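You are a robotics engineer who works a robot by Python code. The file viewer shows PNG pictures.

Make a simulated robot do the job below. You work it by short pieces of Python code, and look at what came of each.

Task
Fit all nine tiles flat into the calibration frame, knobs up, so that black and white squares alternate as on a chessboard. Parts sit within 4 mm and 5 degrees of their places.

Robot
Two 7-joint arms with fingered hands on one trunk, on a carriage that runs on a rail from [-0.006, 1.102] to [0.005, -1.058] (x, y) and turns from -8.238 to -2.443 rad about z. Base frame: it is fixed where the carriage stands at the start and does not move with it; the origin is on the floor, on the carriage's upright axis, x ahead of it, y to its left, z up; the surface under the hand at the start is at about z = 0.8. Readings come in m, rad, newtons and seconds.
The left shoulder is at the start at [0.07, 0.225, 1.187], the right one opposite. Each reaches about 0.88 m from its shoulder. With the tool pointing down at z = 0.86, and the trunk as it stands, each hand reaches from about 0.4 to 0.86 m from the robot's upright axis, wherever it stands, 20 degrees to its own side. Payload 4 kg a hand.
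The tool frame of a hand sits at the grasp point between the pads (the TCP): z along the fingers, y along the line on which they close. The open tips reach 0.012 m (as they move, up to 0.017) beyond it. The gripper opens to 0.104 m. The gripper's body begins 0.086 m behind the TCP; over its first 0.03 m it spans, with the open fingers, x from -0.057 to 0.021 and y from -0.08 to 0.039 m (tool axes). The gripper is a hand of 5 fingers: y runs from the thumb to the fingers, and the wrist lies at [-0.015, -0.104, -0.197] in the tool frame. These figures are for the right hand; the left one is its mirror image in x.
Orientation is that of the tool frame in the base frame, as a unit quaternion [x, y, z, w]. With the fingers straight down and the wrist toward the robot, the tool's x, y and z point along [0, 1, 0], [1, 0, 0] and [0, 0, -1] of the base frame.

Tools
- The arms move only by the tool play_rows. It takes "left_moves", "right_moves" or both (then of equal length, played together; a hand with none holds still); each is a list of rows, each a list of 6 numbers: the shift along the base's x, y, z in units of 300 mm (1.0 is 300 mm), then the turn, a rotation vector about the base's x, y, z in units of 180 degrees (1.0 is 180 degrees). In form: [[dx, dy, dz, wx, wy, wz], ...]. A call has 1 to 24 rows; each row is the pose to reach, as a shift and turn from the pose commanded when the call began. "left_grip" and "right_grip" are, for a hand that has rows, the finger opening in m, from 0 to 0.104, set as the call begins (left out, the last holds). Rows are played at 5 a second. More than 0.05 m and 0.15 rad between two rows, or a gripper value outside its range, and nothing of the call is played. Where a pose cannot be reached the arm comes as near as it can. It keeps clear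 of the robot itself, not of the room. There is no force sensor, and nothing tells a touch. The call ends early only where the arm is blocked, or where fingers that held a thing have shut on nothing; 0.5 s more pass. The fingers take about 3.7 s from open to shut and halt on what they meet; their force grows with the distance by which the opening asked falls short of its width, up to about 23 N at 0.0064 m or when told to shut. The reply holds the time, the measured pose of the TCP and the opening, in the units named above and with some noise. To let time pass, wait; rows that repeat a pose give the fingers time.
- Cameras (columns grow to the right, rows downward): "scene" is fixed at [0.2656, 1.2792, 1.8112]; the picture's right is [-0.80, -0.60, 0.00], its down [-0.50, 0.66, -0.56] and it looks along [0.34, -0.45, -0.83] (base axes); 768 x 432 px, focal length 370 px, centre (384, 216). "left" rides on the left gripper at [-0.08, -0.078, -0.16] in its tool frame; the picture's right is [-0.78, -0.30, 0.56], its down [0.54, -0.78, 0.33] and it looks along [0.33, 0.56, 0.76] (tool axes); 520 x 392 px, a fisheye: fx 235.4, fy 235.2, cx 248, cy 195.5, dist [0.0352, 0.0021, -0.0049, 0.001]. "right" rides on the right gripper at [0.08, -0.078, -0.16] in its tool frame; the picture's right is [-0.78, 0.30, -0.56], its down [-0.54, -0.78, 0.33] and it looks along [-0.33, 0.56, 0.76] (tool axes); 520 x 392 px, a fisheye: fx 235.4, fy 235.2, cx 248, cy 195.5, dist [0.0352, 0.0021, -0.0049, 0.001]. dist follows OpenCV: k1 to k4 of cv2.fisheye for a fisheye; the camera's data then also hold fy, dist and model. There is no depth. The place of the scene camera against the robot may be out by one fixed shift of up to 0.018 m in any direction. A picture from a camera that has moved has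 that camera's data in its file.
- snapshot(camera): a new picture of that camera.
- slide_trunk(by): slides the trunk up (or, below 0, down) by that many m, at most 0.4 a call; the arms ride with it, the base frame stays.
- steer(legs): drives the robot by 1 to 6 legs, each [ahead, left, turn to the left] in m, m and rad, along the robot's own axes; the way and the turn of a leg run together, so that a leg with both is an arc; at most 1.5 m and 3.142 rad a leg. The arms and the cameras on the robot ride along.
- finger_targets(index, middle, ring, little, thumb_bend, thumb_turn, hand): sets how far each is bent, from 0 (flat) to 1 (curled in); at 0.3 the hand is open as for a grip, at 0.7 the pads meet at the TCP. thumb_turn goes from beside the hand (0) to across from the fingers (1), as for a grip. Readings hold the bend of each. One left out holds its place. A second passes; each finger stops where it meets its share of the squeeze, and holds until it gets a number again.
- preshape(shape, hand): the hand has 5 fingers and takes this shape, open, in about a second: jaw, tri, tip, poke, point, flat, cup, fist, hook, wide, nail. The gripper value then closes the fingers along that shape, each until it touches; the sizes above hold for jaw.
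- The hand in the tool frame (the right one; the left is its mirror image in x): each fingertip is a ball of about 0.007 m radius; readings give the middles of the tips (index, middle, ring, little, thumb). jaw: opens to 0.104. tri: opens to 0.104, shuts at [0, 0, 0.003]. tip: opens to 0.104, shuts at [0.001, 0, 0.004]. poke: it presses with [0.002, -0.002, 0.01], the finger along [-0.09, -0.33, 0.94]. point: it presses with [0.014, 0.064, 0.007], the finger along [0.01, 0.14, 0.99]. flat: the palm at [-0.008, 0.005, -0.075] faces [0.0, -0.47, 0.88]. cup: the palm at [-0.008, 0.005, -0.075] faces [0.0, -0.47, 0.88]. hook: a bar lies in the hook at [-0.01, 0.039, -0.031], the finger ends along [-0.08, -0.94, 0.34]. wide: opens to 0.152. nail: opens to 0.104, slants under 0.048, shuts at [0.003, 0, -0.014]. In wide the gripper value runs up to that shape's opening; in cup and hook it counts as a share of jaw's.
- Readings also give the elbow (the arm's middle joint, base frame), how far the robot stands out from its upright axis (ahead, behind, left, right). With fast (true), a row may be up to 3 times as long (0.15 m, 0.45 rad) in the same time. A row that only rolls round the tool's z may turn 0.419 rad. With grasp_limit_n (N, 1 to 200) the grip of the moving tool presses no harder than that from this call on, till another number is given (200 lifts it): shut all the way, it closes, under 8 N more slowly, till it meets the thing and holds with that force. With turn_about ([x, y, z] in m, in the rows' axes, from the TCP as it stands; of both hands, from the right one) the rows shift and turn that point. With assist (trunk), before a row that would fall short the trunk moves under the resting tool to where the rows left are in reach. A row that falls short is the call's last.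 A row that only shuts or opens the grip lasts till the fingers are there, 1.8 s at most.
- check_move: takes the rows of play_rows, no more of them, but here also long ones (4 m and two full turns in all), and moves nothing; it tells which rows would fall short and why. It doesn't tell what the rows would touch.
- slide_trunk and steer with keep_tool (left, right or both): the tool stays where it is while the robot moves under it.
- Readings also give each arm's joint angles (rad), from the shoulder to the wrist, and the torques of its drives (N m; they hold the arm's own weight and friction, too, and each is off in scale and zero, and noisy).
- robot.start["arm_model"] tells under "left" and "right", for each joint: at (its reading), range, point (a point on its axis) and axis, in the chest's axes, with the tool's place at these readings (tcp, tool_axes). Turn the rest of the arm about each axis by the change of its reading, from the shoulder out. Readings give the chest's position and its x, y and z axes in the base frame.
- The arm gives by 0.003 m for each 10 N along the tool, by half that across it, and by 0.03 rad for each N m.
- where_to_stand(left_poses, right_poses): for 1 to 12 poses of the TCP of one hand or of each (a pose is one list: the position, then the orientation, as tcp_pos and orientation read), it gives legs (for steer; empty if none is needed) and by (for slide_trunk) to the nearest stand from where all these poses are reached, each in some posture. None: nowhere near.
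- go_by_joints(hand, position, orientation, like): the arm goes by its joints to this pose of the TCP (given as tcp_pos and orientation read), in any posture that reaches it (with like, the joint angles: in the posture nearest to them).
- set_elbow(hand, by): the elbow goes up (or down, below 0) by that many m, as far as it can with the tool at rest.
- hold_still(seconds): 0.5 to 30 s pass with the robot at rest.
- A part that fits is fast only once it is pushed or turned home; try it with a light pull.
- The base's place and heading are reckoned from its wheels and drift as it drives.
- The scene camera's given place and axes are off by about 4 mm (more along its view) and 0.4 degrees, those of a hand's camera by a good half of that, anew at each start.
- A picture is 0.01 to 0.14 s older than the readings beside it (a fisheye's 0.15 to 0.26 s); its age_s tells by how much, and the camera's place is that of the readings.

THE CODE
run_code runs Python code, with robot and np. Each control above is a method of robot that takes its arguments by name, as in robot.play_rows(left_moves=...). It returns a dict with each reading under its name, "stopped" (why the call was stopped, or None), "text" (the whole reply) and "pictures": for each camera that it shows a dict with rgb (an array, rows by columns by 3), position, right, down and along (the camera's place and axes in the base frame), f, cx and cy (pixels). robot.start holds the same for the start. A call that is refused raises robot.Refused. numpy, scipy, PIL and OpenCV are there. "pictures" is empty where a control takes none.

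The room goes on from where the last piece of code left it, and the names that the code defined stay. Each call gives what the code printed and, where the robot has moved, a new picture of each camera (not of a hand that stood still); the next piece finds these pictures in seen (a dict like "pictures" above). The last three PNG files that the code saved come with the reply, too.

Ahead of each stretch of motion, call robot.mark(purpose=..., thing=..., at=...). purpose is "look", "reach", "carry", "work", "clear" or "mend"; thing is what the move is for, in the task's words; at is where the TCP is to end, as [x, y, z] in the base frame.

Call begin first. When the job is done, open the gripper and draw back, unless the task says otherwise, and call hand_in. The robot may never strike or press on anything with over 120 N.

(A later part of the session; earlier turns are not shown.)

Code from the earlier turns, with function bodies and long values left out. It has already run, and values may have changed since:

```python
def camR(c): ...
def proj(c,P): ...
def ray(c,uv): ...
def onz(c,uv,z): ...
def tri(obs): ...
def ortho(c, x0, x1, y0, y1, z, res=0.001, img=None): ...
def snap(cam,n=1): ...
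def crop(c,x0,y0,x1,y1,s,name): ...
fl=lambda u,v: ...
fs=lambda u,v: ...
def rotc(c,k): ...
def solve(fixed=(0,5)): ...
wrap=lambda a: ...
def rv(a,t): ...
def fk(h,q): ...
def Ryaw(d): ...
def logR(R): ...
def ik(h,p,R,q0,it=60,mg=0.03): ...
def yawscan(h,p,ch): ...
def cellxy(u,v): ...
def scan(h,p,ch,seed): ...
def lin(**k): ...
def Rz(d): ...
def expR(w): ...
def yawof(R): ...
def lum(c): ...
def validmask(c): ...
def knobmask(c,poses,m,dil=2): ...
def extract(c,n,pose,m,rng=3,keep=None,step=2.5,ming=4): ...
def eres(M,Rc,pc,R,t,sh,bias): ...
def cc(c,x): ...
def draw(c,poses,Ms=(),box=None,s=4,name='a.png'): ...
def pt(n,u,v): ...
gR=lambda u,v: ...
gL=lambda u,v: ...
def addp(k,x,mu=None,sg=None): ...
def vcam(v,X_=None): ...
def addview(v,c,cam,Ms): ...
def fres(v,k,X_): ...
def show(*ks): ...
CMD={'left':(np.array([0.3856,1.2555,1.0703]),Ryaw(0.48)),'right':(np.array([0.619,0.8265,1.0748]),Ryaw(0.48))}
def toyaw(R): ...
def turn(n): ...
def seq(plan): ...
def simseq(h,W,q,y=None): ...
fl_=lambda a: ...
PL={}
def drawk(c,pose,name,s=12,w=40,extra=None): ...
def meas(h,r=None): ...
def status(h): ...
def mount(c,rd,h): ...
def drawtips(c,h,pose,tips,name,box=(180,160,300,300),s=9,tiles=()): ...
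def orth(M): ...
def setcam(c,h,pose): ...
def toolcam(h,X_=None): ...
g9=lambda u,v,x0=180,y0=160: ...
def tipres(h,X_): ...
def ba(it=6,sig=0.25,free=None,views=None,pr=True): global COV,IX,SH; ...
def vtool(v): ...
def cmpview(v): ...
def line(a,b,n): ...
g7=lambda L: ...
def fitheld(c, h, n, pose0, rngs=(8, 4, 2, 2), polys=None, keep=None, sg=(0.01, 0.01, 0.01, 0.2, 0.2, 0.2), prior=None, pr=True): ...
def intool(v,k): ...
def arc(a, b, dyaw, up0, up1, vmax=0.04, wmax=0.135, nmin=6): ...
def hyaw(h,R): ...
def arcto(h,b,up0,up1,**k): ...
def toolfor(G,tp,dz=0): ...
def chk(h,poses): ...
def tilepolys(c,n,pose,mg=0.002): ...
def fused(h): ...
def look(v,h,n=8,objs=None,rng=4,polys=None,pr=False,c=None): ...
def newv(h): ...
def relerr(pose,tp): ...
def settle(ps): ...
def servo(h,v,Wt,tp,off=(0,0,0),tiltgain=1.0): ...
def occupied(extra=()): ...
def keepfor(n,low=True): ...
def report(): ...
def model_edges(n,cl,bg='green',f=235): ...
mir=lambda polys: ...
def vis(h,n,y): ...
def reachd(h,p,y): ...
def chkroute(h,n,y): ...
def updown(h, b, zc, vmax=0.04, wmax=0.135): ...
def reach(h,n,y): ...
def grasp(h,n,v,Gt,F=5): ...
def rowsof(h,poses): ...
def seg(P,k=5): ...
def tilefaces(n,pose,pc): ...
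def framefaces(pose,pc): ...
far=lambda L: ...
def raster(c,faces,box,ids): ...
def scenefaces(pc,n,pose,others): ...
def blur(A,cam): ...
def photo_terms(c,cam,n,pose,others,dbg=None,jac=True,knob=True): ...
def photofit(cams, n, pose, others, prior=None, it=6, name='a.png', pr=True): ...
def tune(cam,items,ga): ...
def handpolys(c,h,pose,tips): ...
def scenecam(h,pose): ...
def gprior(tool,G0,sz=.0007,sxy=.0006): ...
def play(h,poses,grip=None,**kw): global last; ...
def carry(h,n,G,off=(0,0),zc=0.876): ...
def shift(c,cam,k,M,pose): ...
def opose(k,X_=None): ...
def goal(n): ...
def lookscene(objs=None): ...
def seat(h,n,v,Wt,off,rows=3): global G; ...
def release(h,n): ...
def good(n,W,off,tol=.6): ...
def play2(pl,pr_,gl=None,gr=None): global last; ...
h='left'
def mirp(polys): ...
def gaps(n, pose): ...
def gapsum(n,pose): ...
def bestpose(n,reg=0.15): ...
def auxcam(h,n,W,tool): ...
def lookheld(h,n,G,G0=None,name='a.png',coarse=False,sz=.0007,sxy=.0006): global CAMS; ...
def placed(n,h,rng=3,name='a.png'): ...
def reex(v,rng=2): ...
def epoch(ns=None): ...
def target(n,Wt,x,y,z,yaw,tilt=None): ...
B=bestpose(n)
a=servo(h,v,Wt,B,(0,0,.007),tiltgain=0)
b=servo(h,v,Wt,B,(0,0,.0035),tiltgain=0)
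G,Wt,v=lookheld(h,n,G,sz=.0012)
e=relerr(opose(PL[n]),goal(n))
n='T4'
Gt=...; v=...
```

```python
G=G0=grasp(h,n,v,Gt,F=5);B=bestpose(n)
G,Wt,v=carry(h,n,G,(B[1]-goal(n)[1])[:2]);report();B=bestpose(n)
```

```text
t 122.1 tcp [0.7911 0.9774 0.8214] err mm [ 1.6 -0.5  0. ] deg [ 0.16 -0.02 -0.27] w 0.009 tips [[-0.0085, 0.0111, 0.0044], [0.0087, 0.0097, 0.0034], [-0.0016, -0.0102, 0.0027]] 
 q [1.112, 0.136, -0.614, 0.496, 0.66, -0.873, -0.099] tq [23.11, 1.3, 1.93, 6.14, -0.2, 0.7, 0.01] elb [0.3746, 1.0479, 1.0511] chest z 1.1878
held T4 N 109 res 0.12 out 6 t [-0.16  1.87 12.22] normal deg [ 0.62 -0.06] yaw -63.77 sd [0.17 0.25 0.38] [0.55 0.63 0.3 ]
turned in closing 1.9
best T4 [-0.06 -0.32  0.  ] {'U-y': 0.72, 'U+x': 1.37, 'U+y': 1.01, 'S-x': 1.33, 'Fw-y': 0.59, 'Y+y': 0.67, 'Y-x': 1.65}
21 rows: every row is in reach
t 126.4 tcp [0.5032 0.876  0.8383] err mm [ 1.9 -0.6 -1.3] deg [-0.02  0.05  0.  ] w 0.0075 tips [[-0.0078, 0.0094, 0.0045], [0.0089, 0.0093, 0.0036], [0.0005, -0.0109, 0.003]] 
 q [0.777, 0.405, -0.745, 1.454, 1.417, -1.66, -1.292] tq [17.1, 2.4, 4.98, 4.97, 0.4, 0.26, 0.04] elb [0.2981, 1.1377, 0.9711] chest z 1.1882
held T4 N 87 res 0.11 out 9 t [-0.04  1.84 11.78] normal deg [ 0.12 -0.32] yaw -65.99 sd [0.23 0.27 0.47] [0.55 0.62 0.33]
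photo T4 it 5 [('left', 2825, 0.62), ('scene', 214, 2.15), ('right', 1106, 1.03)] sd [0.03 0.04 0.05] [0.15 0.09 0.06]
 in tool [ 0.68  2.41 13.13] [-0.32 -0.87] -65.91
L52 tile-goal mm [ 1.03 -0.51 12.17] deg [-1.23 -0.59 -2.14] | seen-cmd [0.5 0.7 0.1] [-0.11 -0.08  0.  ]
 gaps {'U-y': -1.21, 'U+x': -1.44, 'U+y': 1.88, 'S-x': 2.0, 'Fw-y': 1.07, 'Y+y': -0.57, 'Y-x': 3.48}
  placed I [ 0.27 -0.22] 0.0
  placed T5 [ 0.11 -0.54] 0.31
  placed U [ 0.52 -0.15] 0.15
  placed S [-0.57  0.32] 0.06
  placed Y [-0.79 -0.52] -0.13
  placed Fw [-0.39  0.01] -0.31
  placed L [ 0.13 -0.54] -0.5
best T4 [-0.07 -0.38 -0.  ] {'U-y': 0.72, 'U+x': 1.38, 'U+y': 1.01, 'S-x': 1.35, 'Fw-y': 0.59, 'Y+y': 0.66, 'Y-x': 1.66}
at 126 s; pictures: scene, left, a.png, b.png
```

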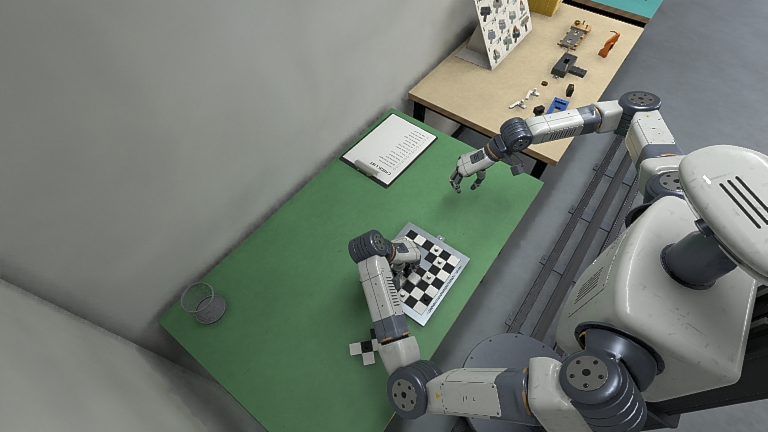

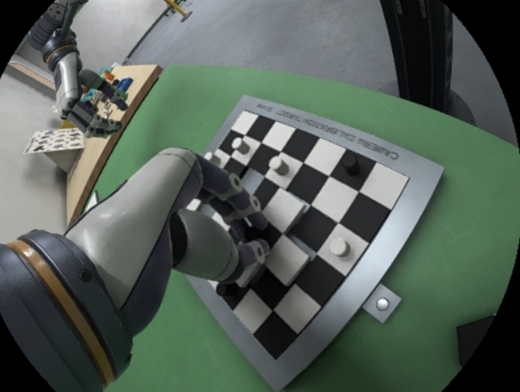

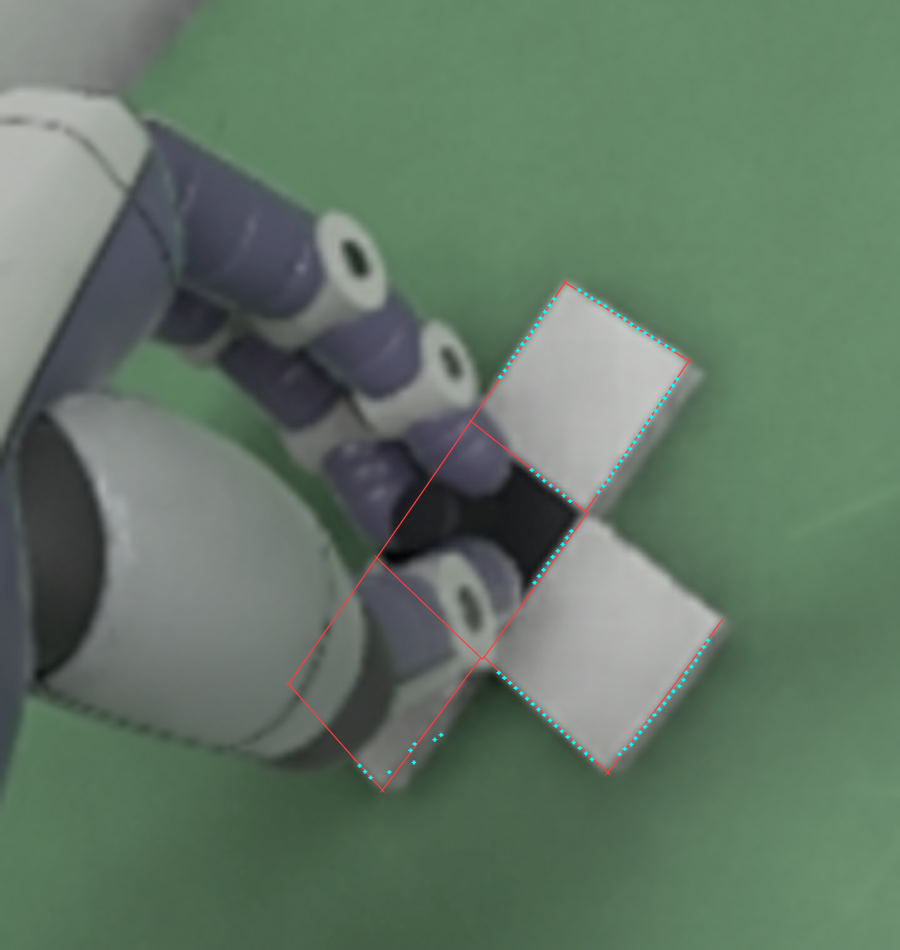

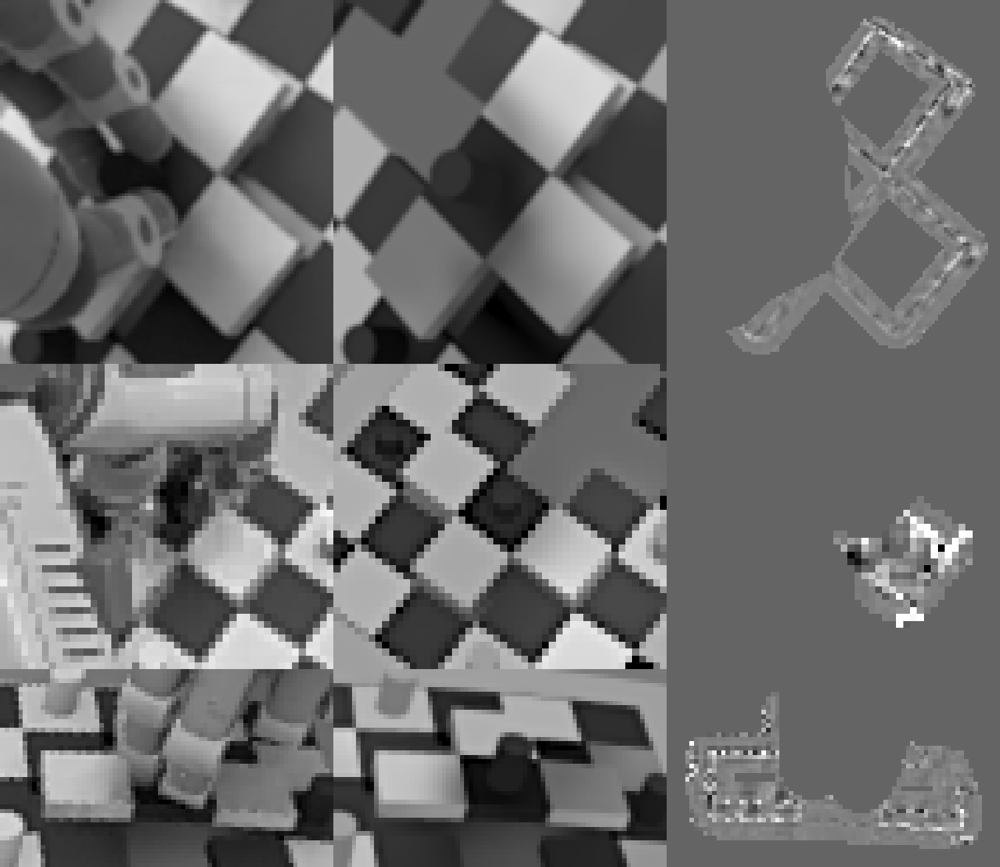

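```python
a=servo(h,v,Wt,B,(0,0,.0088));play(h,settle(line(CMD[h],a,2)));status(h)
G,Wt,v=lookheld(h,n,G,name='b.png');B=bestpose(n)
if min(gapsum(n,Wt).values())>0:
    a=servo(h,v,Wt,B,(0,0,.007),tiltgain=0);b=servo(h,v,Wt,B,(0,0,.0035),tiltgain=0);play(h,settle([a,b]));status(h)
    G,Wt,v=lookheld(h,n,G,sz=.0012)
```

```text
t 127.3 tcp [0.5018 0.8761 0.8369] err mm [ 1.5 -0.4  0.6] deg [-0.01 -0.24 -0.14] w 0.0083 tips [[-0.0078, 0.0094, 0.0045], [0.0088, 0.0103, 0.0038], [0.0001, -0.0106, 0.002]] 
 q [0.773, 0.407, -0.75, 1.463, 1.396, -1.649, -1.248] tq [16.97, 2.32, 5.06, 4.83, 0.46, 0.15, -0.04] elb [0.2957, 1.1347, 0.9702] chest z 1.1882
photo T4 it 2 [('left', 2817, 0.57), ('scene', 184, 1.82), ('right', 1109, 1.07)] sd [0.03 0.04 0.06] [0.15 0.1  0.06]
 in tool [ 0.64  2.4  13.04] [-0.55 -0.42] -65.79
L53 tile-goal mm [-0.21 -0.68  9.29] deg [ 0.36 -0.59  0.11] | seen-cmd [0.4 0.4 0.5] [-0.05 -0.28 -0.01]
 gaps {'U-y': 0.56, 'U+x': 1.56, 'U+y': 1.22, 'S-x': 1.28, 'Fw-y': 0.29, 'Y+y': 0.84, 'Y-x': 1.51}
best T4 [-0.07 -0.42  0.01] {'U-y': 0.71, 'U+x': 1.4, 'U+y': 1.03, 'S-x': 1.37, 'Fw-y': 0.59, 'Y+y': 0.64, 'Y-x': 1.67}
t 128.2 tcp [0.5021 0.8761 0.83  ] err mm [ 1.7 -0.6 -0.5] deg [-0.01 -0.24 -0.04] w 0.0083 tips [[-0.0078, 0.0094, 0.0045], [0.0088, 0.0103, 0.0038], [0.0001, -0.0106, 0.002]] 
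 q [0.766, 0.405, -0.754, 1.454, 1.391, -1.642, -1.26] tq [17.06, 1.71, 4.96, 5.07, 0.48, 0.18, 0.02] elb [0.294, 1.138, 0.9674] chest z 1.1882
photo T4 it 1 [('left', 2690, 0.47), ('scene', 184, 1.95), ('right', 1034, 0.94)] sd [0.04 0.05 0.07] [0.16 0.11 0.07]
 in tool [ 0.59  2.36 12.88] [-0.68 -0.52] -65.85
L54 tile-goal mm [ 0.06 -0.11  3.01] deg [ 0.26 -0.63 -0.  ] | seen-cmd [ 0.6  0.6 -0.1] [-0.02 -0.23  0.04]
 gaps {'U-y': 1.03, 'U+x': 1.18, 'U+y': 0.7, 'S-x': 1.59, 'Fw-y': 0.97, 'Y+y': 0.27, 'Y-x': 1.89}
at 128 s; pictures: scene, left, b.png, a.png
```

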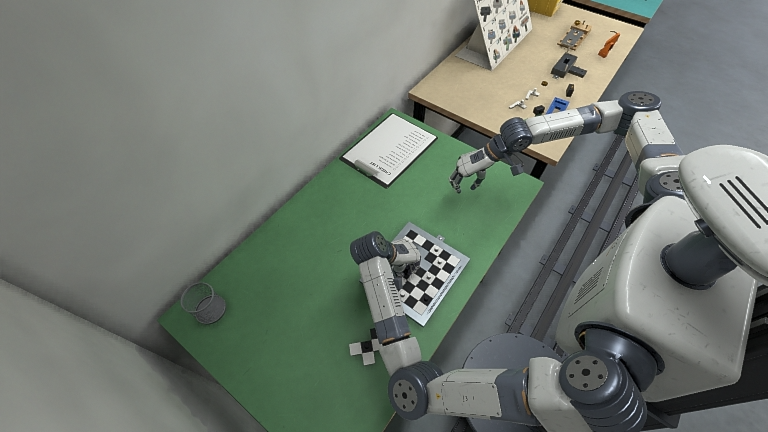

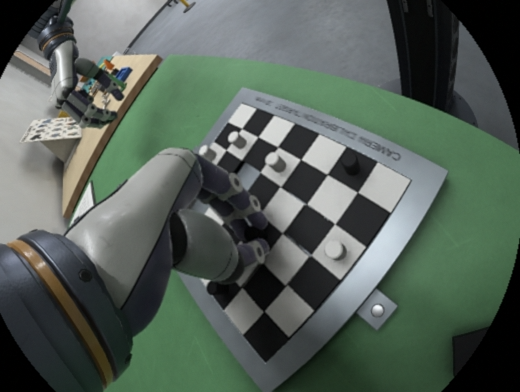

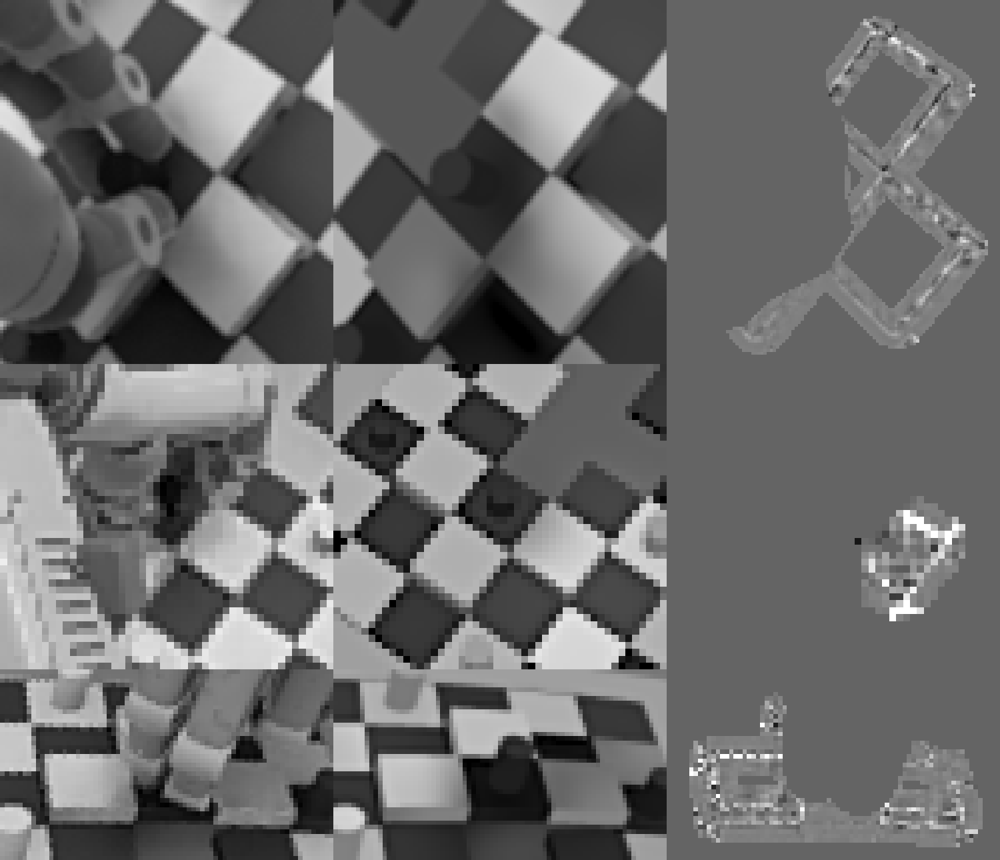

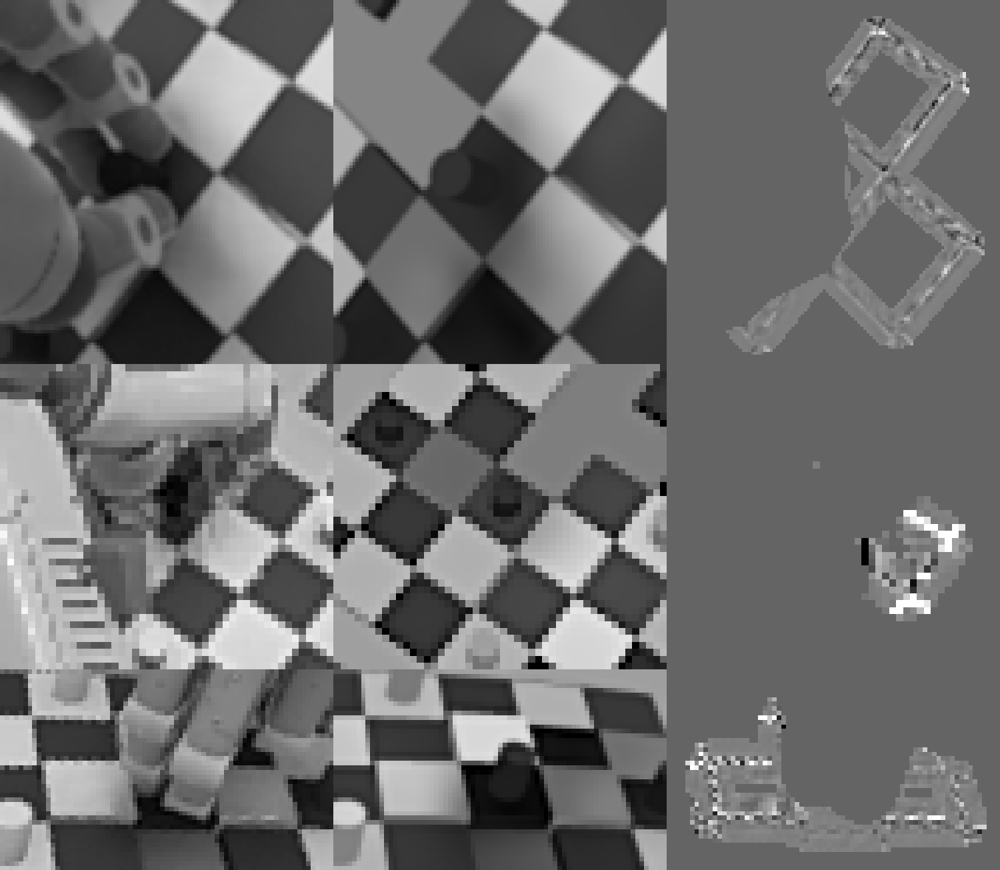

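```python
e=servo(h,v,Wt,goal(n),(0,.0004,0),tiltgain=0);play(h,line(CMD[h],e,3));epoch(['Y','Fw','U']);v=release(h,n)
e=relerr(opose(PL[n]),goal(n));assert abs(e[0]).max()<1.5
n='Fb'
if chkroute(h,n,-38):
    v,Gt=reach(h,n,-38);lookscene();vP=newv('right');cP=look(vP,'right',n=12,objs=['frame']+list(PL.values()));report();B=bestpose(n)
```

```text
t 130.7 tcp [0.5006 0.8772 0.8286] err mm [ 0.2 -0.   1.1] deg [-0.01 -0.24 -0.04] w 0.0301 tips [[-0.0093, 0.022, 0.0041], [0.0093, 0.0213, 0.0039], [0.0002, -0.0224, 0.003]] 
 q [0.763, 0.407, -0.756, 1.452, 1.389, -1.637, -1.265] tq [17.17, 2.01, 4.86, 4.8, 0.43, 0.19, 0.01] elb [0.2917, 1.1346, 0.9704] chest z 1.1882
photo T4 it 5 [('left', 3006, 0.46), ('right', 818, 1.2)] sd [0.04 0.05 0.07] [0.19 0.12 0.08]
free fit [-0.79  0.52 -0.01] [-0.1   0.17  0.12]
  placed I [ 0.26 -0.31] 0.03
  placed T5 [ 0.14 -0.62] 0.31
  placed U [ 0.63 -0.12] 0.25
  placed S [-0.52  0.26] -0.07
  placed Y [-0.89 -0.27] 0.06
  placed Fw [-0.38 -0.19] -0.39
  placed L [ 0.14 -0.6 ] -0.49
  placed T4 [-0.8  0.4] -0.14
11 rows: every row is in reach
t 133.2 tcp [0.4614 1.1082 0.8437] err mm [-0.3  1.7  0.5] deg [ 0.1   0.12 -0.05] w 0.0302 tips [[-0.0093, 0.022, 0.0041], [0.0093, 0.0213, 0.0039], [0.0002, -0.0224, 0.003]] 
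 q [0.351, 0.946, -0.323, 1.695, 1.578, -1.433, -1.117] tq [11.56, 11.16, 5.99, 4.14, 0.34, 0.2, 0.02] elb [0.1467, 1.2853, 1.001] chest z 1.1882
L56 knob in tool [ 0.97  3.05 34.59]
L56 seen-read mm [ 0.2 -0.6 -0.9] mrad [-3.7 -1.7  2.1] | fk-read [ 0.2 -2.1 -0.1] [-1.6 -2.4  0.3]
  placed I [ 0.26 -0.26] -0.02
  placed T5 [ 0.14 -0.62] 0.31
  placed U [ 0.57 -0.13] 0.21
  placed S [-0.51  0.26] -0.08
  placed Y [-0.87 -0.3 ] 0.06
  placed Fw [-0.35 -0.23] -0.36
  placed L [ 0.16 -0.57] -0.46
  placed T4 [-0.76  0.35] -0.15
best Fb [ 0.09 -0.31  0.04] {'L+x': 0.83, 'U+x': 1.47, 'T4+y': 1.52, 'Fw-x': 1.23, 'I-y': 0.85, 'T5-x': 0.82, 'T5-y': 0.97, 'Fw+y': 0.71, 'L+y': 0.74}
at 133 s; pictures: scene, left, a.png
```

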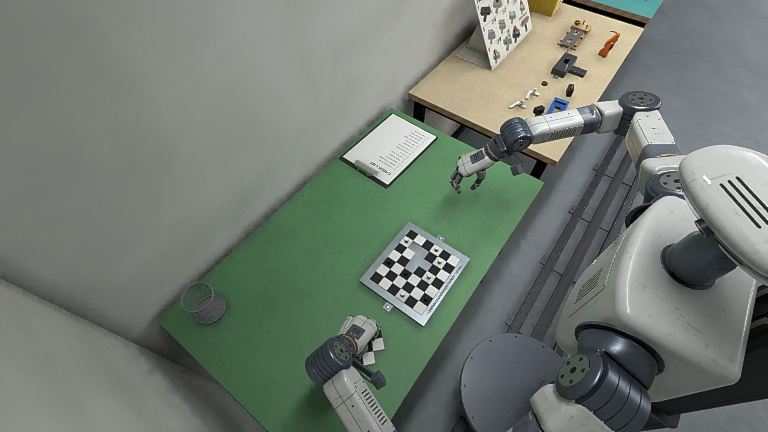

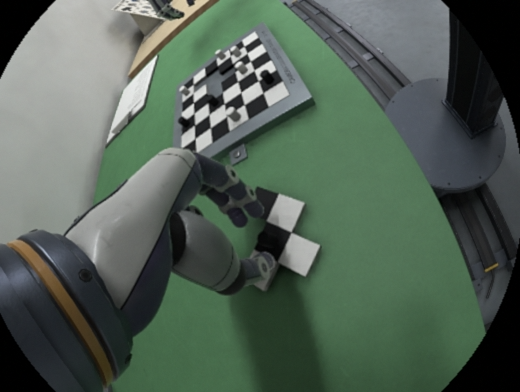

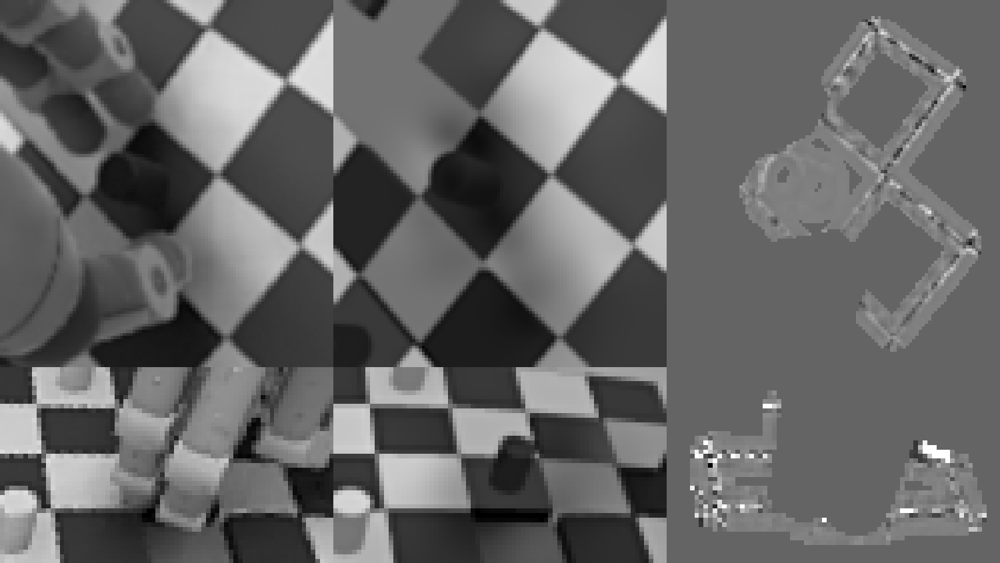

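```python
G=G0=grasp(h,n,v,Gt,F=5)
G,Wt,v=carry(h,n,G,(B[1]-goal(n)[1])[:2]);B=bestpose(n)
```

```text
t 135.6 tcp [0.4617 1.1057 0.8218] err mm [-0.1  0.3  0.2] deg [ 0.1   0.24 -0.05] w 0.008 tips [[-0.0091, 0.0088, 0.0038], [0.0084, 0.0099, 0.0044], [-0.0001, -0.0125, 0.003]] 
 q [0.332, 0.923, -0.339, 1.665, 1.555, -1.405, -1.15] tq [11.38, 10.53, 6.08, 3.99, 0.44, 0.26, -0.03] elb [0.1486, 1.2806, 0.9951] chest z 1.1881
held Fb N 145 res 0.10 out 2 t [ 1.    1.23 13.1 ] normal deg [-0.17 -0.13] yaw -51.84 sd [0.15 0.17 0.31] [0.39 0.46 0.12]
turned in closing -0.1
15 rows: every row is in reach
t 138.8 tcp [0.5005 0.8145 0.8407] err mm [ 1.1 -0.5  0.1] deg [-0.05  0.26 -0.21] w 0.0078 tips [[-0.0091, 0.0088, 0.0038], [0.0084, 0.0099, 0.0044], [-0.0001, -0.0125, 0.003]] 
 q [0.531, 0.354, -0.759, 1.916, 0.525, -1.384, 0.237] tq [13.85, 1.07, 4.34, 5.99, -0.4, 0.79, -0.04] elb [0.2394, 1.1197, 0.9149] chest z 1.1882
held Fb N 125 res 0.17 out 5 t [ 0.4   0.37 12.83] normal deg [0.67 2.54] yaw -50.63 sd [0.16 0.21 0.29] [0.38 0.61 0.14]
photo Fb it 1 [('left', 3141, 0.79), ('scene', 85, 1.31), ('right', 1848, 1.05)] sd [0.04 0.02 0.06] [0.09 0.09 0.04]
 in tool [ 0.35  0.4  12.97] [0.71 2.59] -50.64
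L59 tile-goal mm [-0.8  -1.03 12.71] deg [0.96 3.03 0.94] | seen-cmd [ 0.3 -0.7 -0.4] [-0.06  0.36 -0.25]
 gaps {'L+x': 1.45, 'U+x': 3.07, 'T4+y': 2.02, 'Fw-x': -0.59, 'I-y': -0.13, 'T5-x': -0.01, 'T5-y': -0.23, 'Fw+y': 1.67, 'L+y': 0.65}
best Fb [ 0.09 -0.25  0.01] {'L+x': 0.85, 'U+x': 1.44, 'T4+y': 1.58, 'Fw-x': 1.32, 'I-y': 0.77, 'T5-x': 0.81, 'T5-y': 1.03, 'Fw+y': 0.73, 'L+y': 0.73}
at 139 s; pictures: scene, left, a.png, b.png
```

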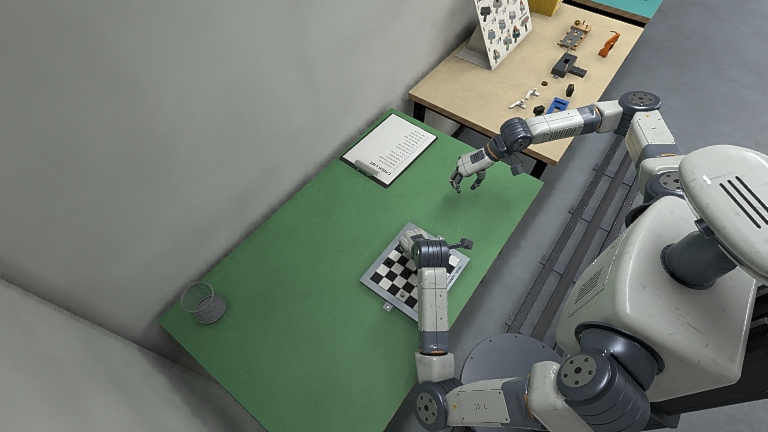

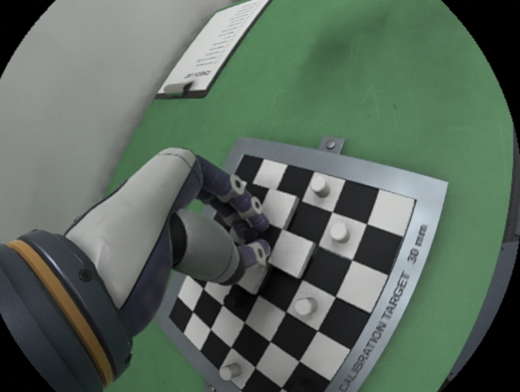

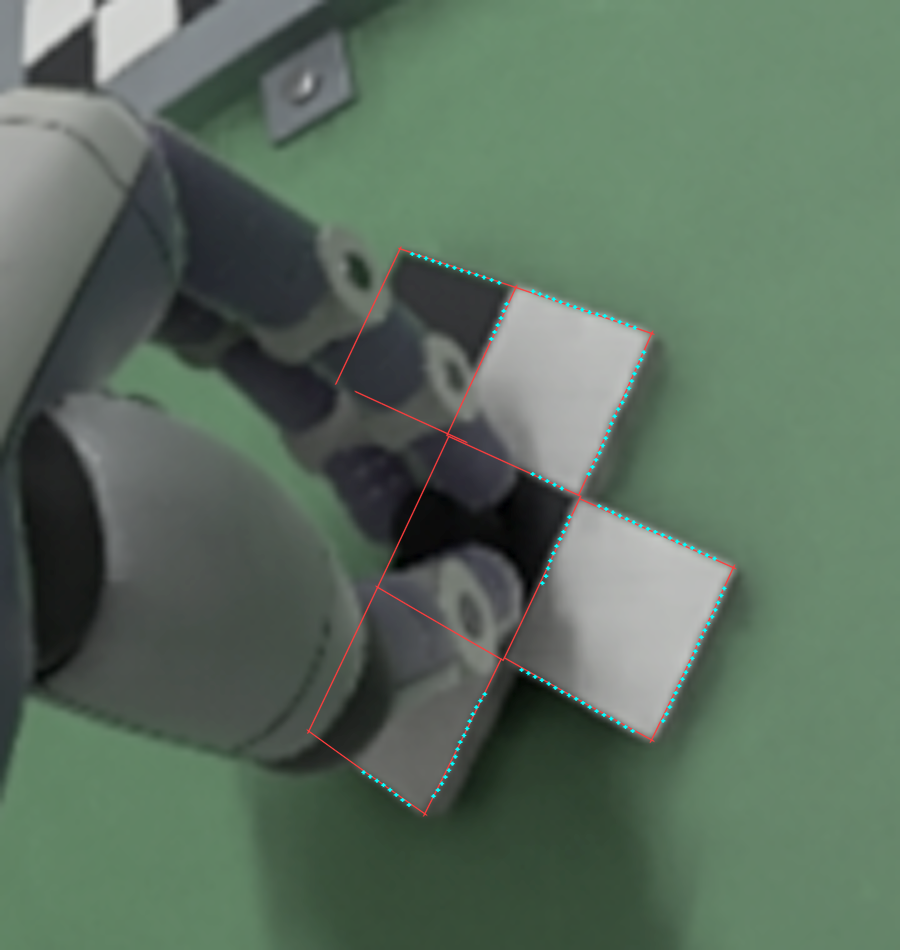

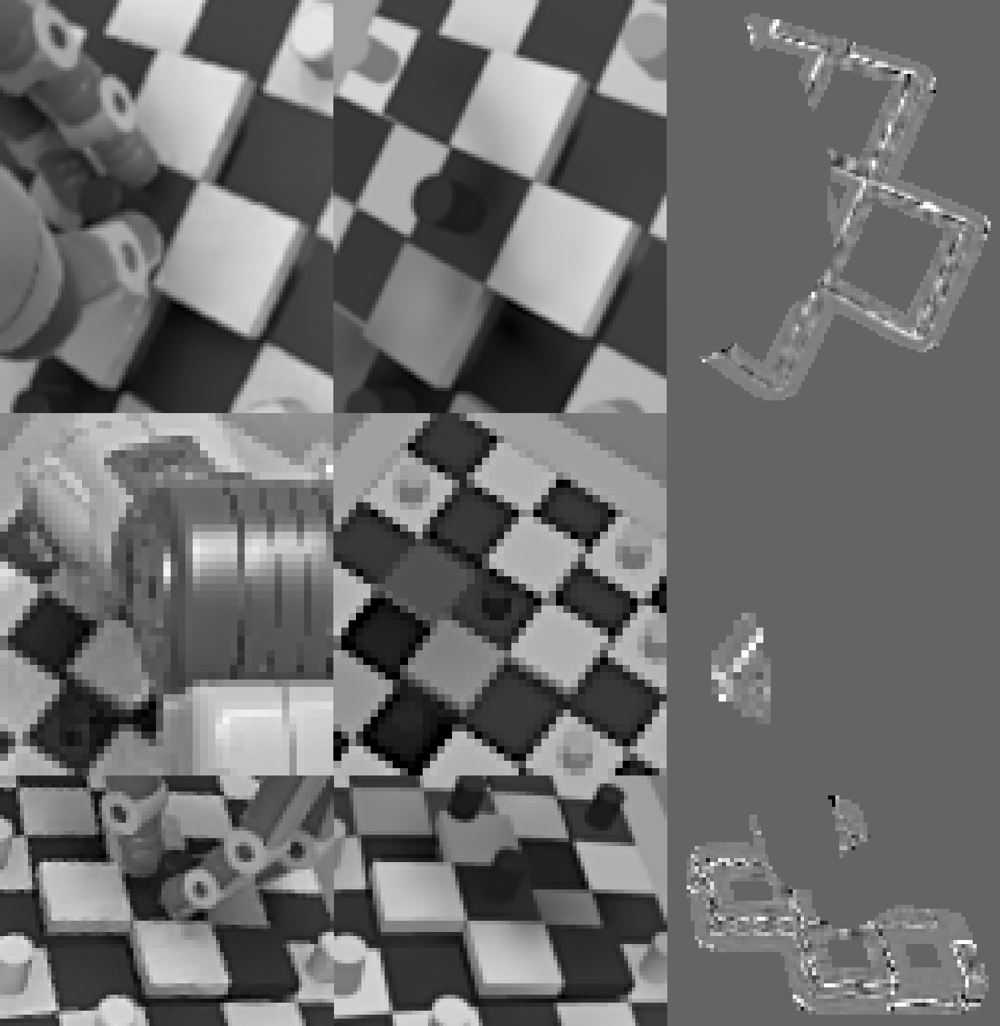

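```python
a=servo(h,v,Wt,B,(0,0,.009));play(h,settle(line(CMD[h],a,2)));status(h)
G,Wt,v=lookheld(h,n,G,name='b.png');B=bestpose(n)
if min(gapsum(n,Wt).values())>0:
    a=servo(h,v,Wt,B,(0,0,.007),tiltgain=0);b=servo(h,v,Wt,B,(0,0,.0035),tiltgain=0);play(h,settle([a,b]));status(h)
    G,Wt,v=lookheld(h,n,G,sz=.0012)
```

```text
t 139.7 tcp [0.4999 0.8156 0.8365] err mm [ 0.3 -0.4 -0.3] deg [ 0.06 -0.19 -0.03] w 0.0081 tips [[-0.009, 0.0085, 0.0041], [0.009, 0.0086, 0.0046], [-0.0006, -0.0113, 0.0027]] 
 q [0.494, 0.379, -0.764, 1.944, 0.487, -1.314, 0.223] tq [13.86, 0.66, 4.33, 5.65, -0.41, 0.74, 0.02] elb [0.2279, 1.1266, 0.9109] chest z 1.1882
photo Fb it 11 [('left', 3050, 0.73), ('scene', 108, 1.37), ('right', 1815, 1.05)] sd [0.04 0.02 0.06] [0.1  0.09 0.05]
 in tool [ 0.83  0.5  12.9 ] [0.04 3.24] -46.2
L60 tile-goal mm [0.28 0.69 8.88] deg [ 1.02 -0.37  4.64] | seen-cmd [-0.  -0.1 -0.6] [ 0.06 -0.07 -0.08]
 gaps {'L+x': -2.82, 'U+x': 2.59, 'T4+y': -0.47, 'Fw-x': -1.96, 'I-y': 0.76, 'T5-x': 2.52, 'T5-y': -1.33, 'Fw+y': 1.0, 'L+y': -3.99}
best Fb [ 0.07 -0.22 -0.01] {'L+x': 0.86, 'U+x': 1.41, 'T4+y': 1.58, 'Fw-x': 1.35, 'I-y': 0.73, 'T5-x': 0.81, 'T5-y': 1.05, 'Fw+y': 0.72, 'L+y': 0.72}
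at 140 s; pictures: scene, left, b.png
```

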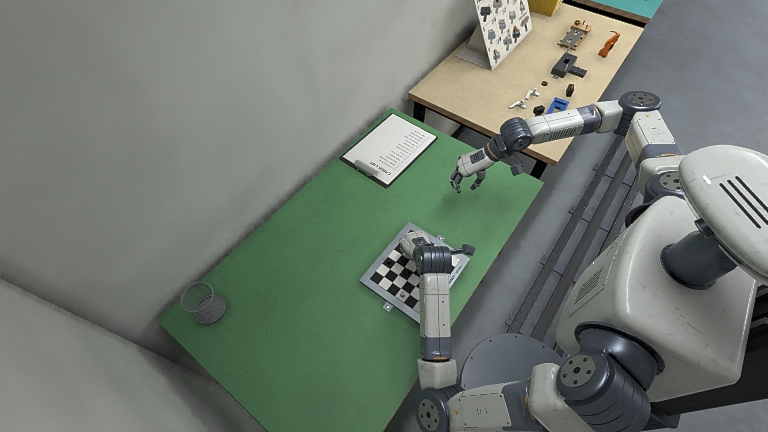

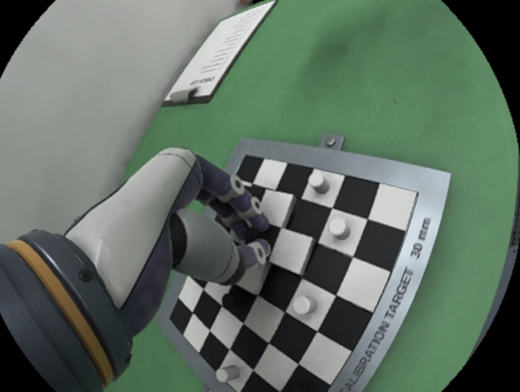

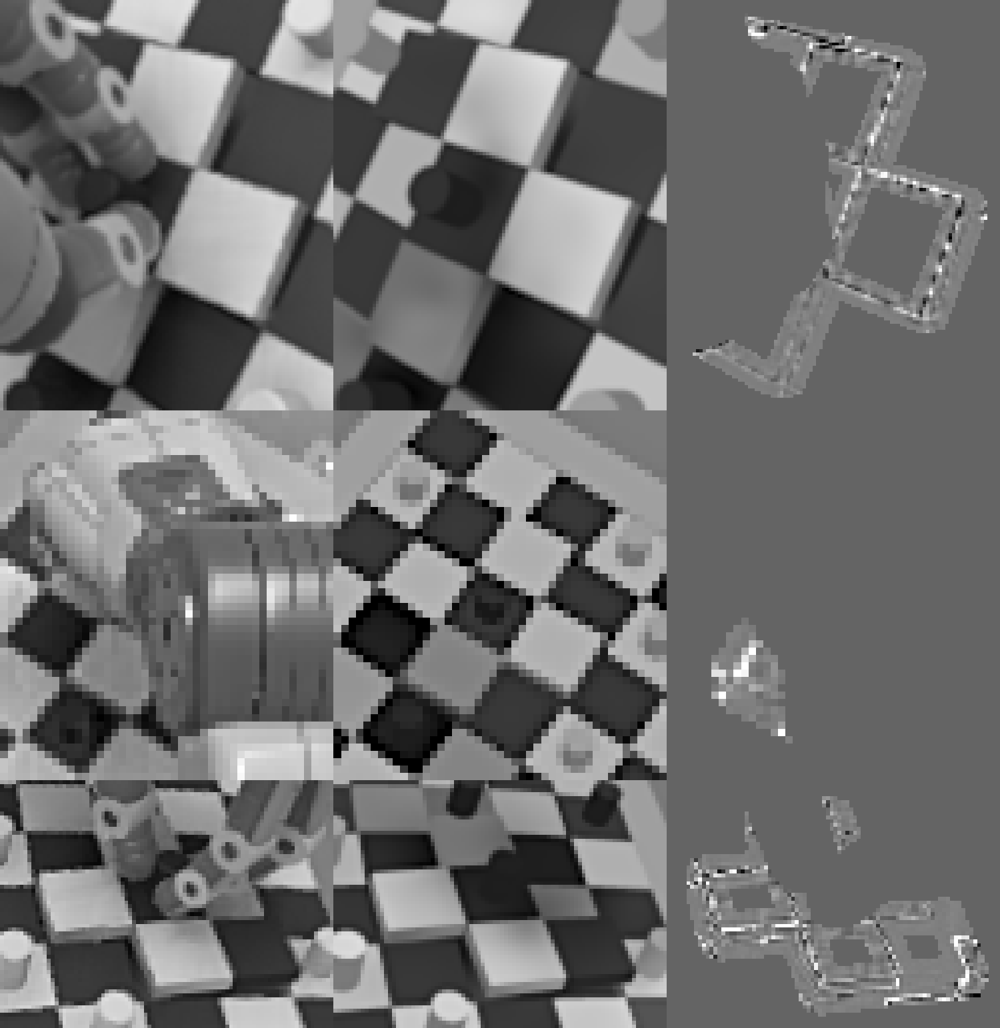

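```python
a=servo(h,v,Wt,B,(0,0,.0087));play(h,settle([a]));status(h)
G,Wt,v=lookheld(h,n,G,name='b.png');B=bestpose(n)
if min(gapsum(n,Wt).values())>0:
    a=servo(h,v,Wt,B,(0,0,.007),tiltgain=0);b=servo(h,v,Wt,B,(0,0,.0035),tiltgain=0);play(h,settle([a,b]));status(h)
    G,Wt,v=lookheld(h,n,G,sz=.0012)
```

```text
t 140.8 tcp [0.4998 0.816  0.8365] err mm [ 0.3  0.6 -0.1] deg [-0.23 -0.02 -0.04] w 0.0072 tips [[-0.009, 0.0085, 0.0041], [0.0094, 0.0084, 0.0029], [-0.0005, -0.0117, 0.0027]] 
 q [0.504, 0.403, -0.754, 1.925, 0.59, -1.271, 0.14] tq [13.11, 1.08, 4.4, 5.85, -0.39, 0.75, 0.02] elb [0.2297, 1.1353, 0.917] chest z 1.1882
photo Fb it 5 [('left', 2993, 0.76), ('scene', 43, 1.4), ('right', 1821, 1.02)] sd [0.04 0.02 0.06] [0.1  0.1  0.05]
 in tool [ 1.45  0.55 13.09] [-2.44  2.09] -46.21
L61 tile-goal mm [0.67 0.81 8.8 ] deg [ 0.74 -2.4   0.19] | seen-cmd [ 0.2  0.5 -0.3] [-0.22  0.06  0.06]
 gaps {'L+x': -0.15, 'U+x': 0.7, 'T4+y': 0.44, 'Fw-x': 2.09, 'I-y': 1.78, 'T5-x': 1.89, 'T5-y': 2.1, 'Fw+y': -0.33, 'L+y': -0.54}
best Fb [ 0.06 -0.2  -0.01] {'L+x': 0.86, 'U+x': 1.42, 'T4+y': 1.58, 'Fw-x': 1.36, 'I-y': 0.72, 'T5-x': 0.81, 'T5-y': 1.06, 'Fw+y': 0.72, 'L+y': 0.71}
at 141 s; pictures: scene, left, b.png
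```

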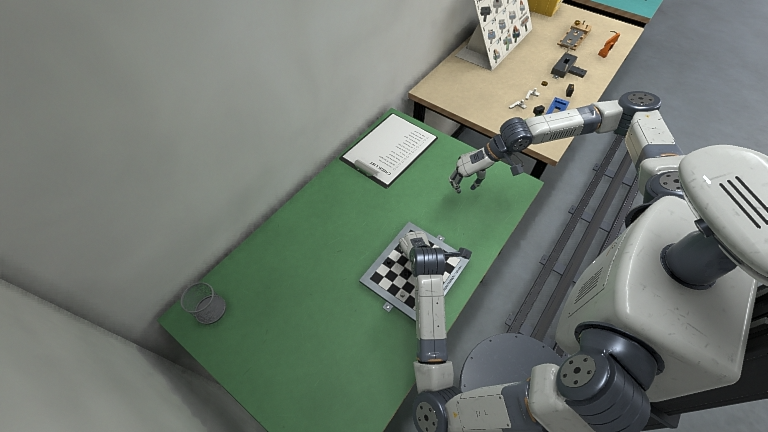

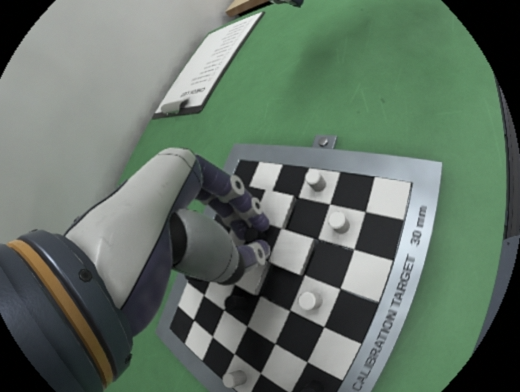

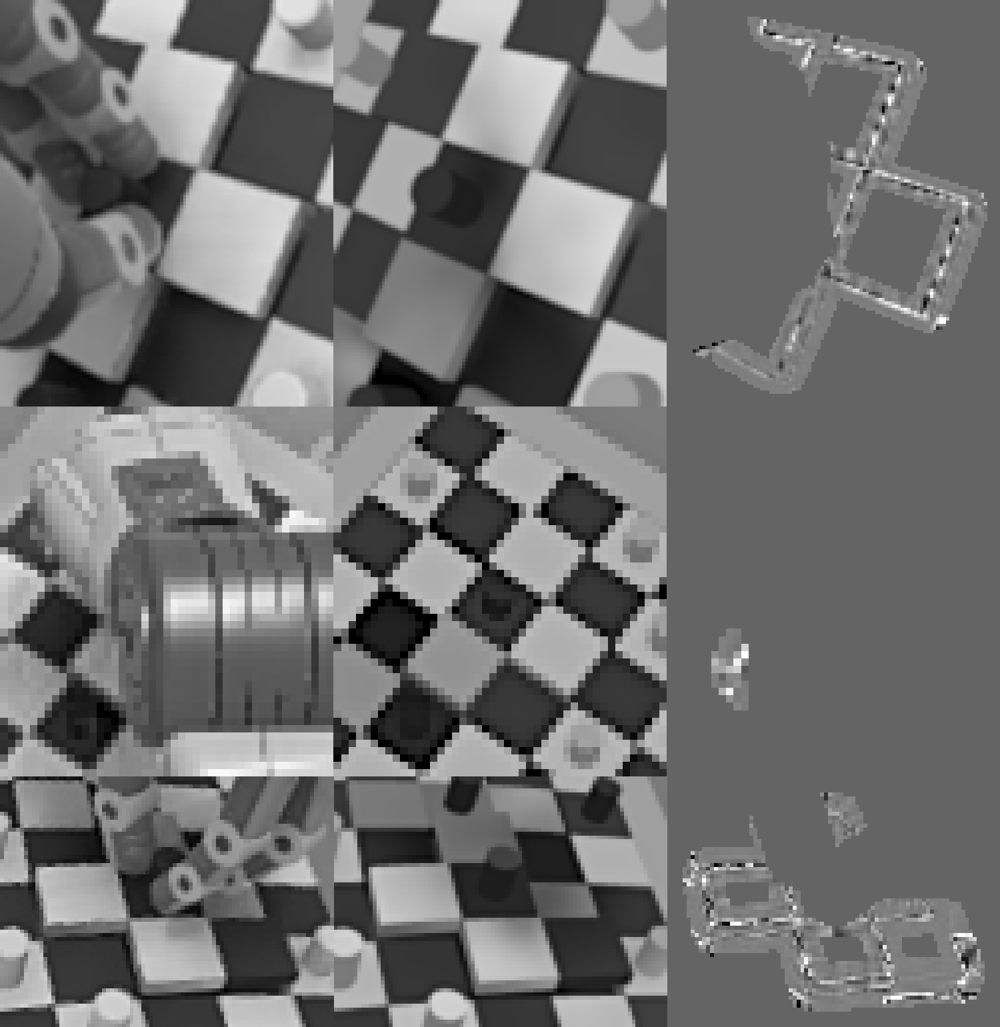

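```python
A=target(n,Wt,-0.05,-0.45,8.6,0,(.4,-1.2));A2=target(n,Wt,-0.05,-0.4,4.2,0,(.4,-1.2))
play(h,settle([servo(h,v,Wt,x) for x in(A,A2)]));status(h)
G,Wt,v=lookheld(h,n,G,sz=.0012)
```

```text
aim gaps {'L+x': 0.83, 'U+x': 1.4, 'T4+y': 1.78, 'Fw-x': 1.38, 'I-y': 0.52, 'T5-x': 0.86, 'T5-y': 0.85, 'Fw+y': 0.93, 'L+y': 0.9}
aim gaps {'L+x': 0.83, 'U+x': 1.4, 'T4+y': 1.73, 'Fw-x': 1.38, 'I-y': 0.57, 'T5-x': 0.86, 'T5-y': 0.9, 'Fw+y': 0.88, 'L+y': 0.85}
t 141.7 tcp [0.4992 0.8147 0.8326] err mm [0.1 0.4 0.5] deg [-0.09 -0.18  0.23] w 0.0068 tips [[-0.009, 0.0085, 0.0041], [0.0102, 0.0087, 0.0036], [-0.0005, -0.0117, 0.0027]] 
 q [0.504, 0.398, -0.754, 1.909, 0.602, -1.271, 0.138] tq [13.24, 1.45, 4.23, 5.72, -0.34, 0.84, 0.01] elb [0.2286, 1.1323, 0.9162] chest z 1.1882
photo Fb it 6 [('left', 2998, 0.8), ('scene', 30, 1.27), ('right', 1762, 1.11)] sd [0.04 0.02 0.06] [0.11 0.1  0.05]
 in tool [ 1.25  0.71 13.08] [-0.88  0.05] -47.55
L62 tile-goal mm [-0.28 -1.08  4.65] deg [-2.01 -1.69 -1.14] | seen-cmd [-0.   0.1  0.2] [-0.11  0.01  0.27]
 gaps {'L+x': 1.14, 'U+x': 0.66, 'T4+y': 2.49, 'Fw-x': 1.28, 'I-y': -0.94, 'T5-x': -0.2, 'T5-y': 0.27, 'Fw+y': 1.17, 'L+y': 2.31}
at 142 s; pictures: scene, left, a.png
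```

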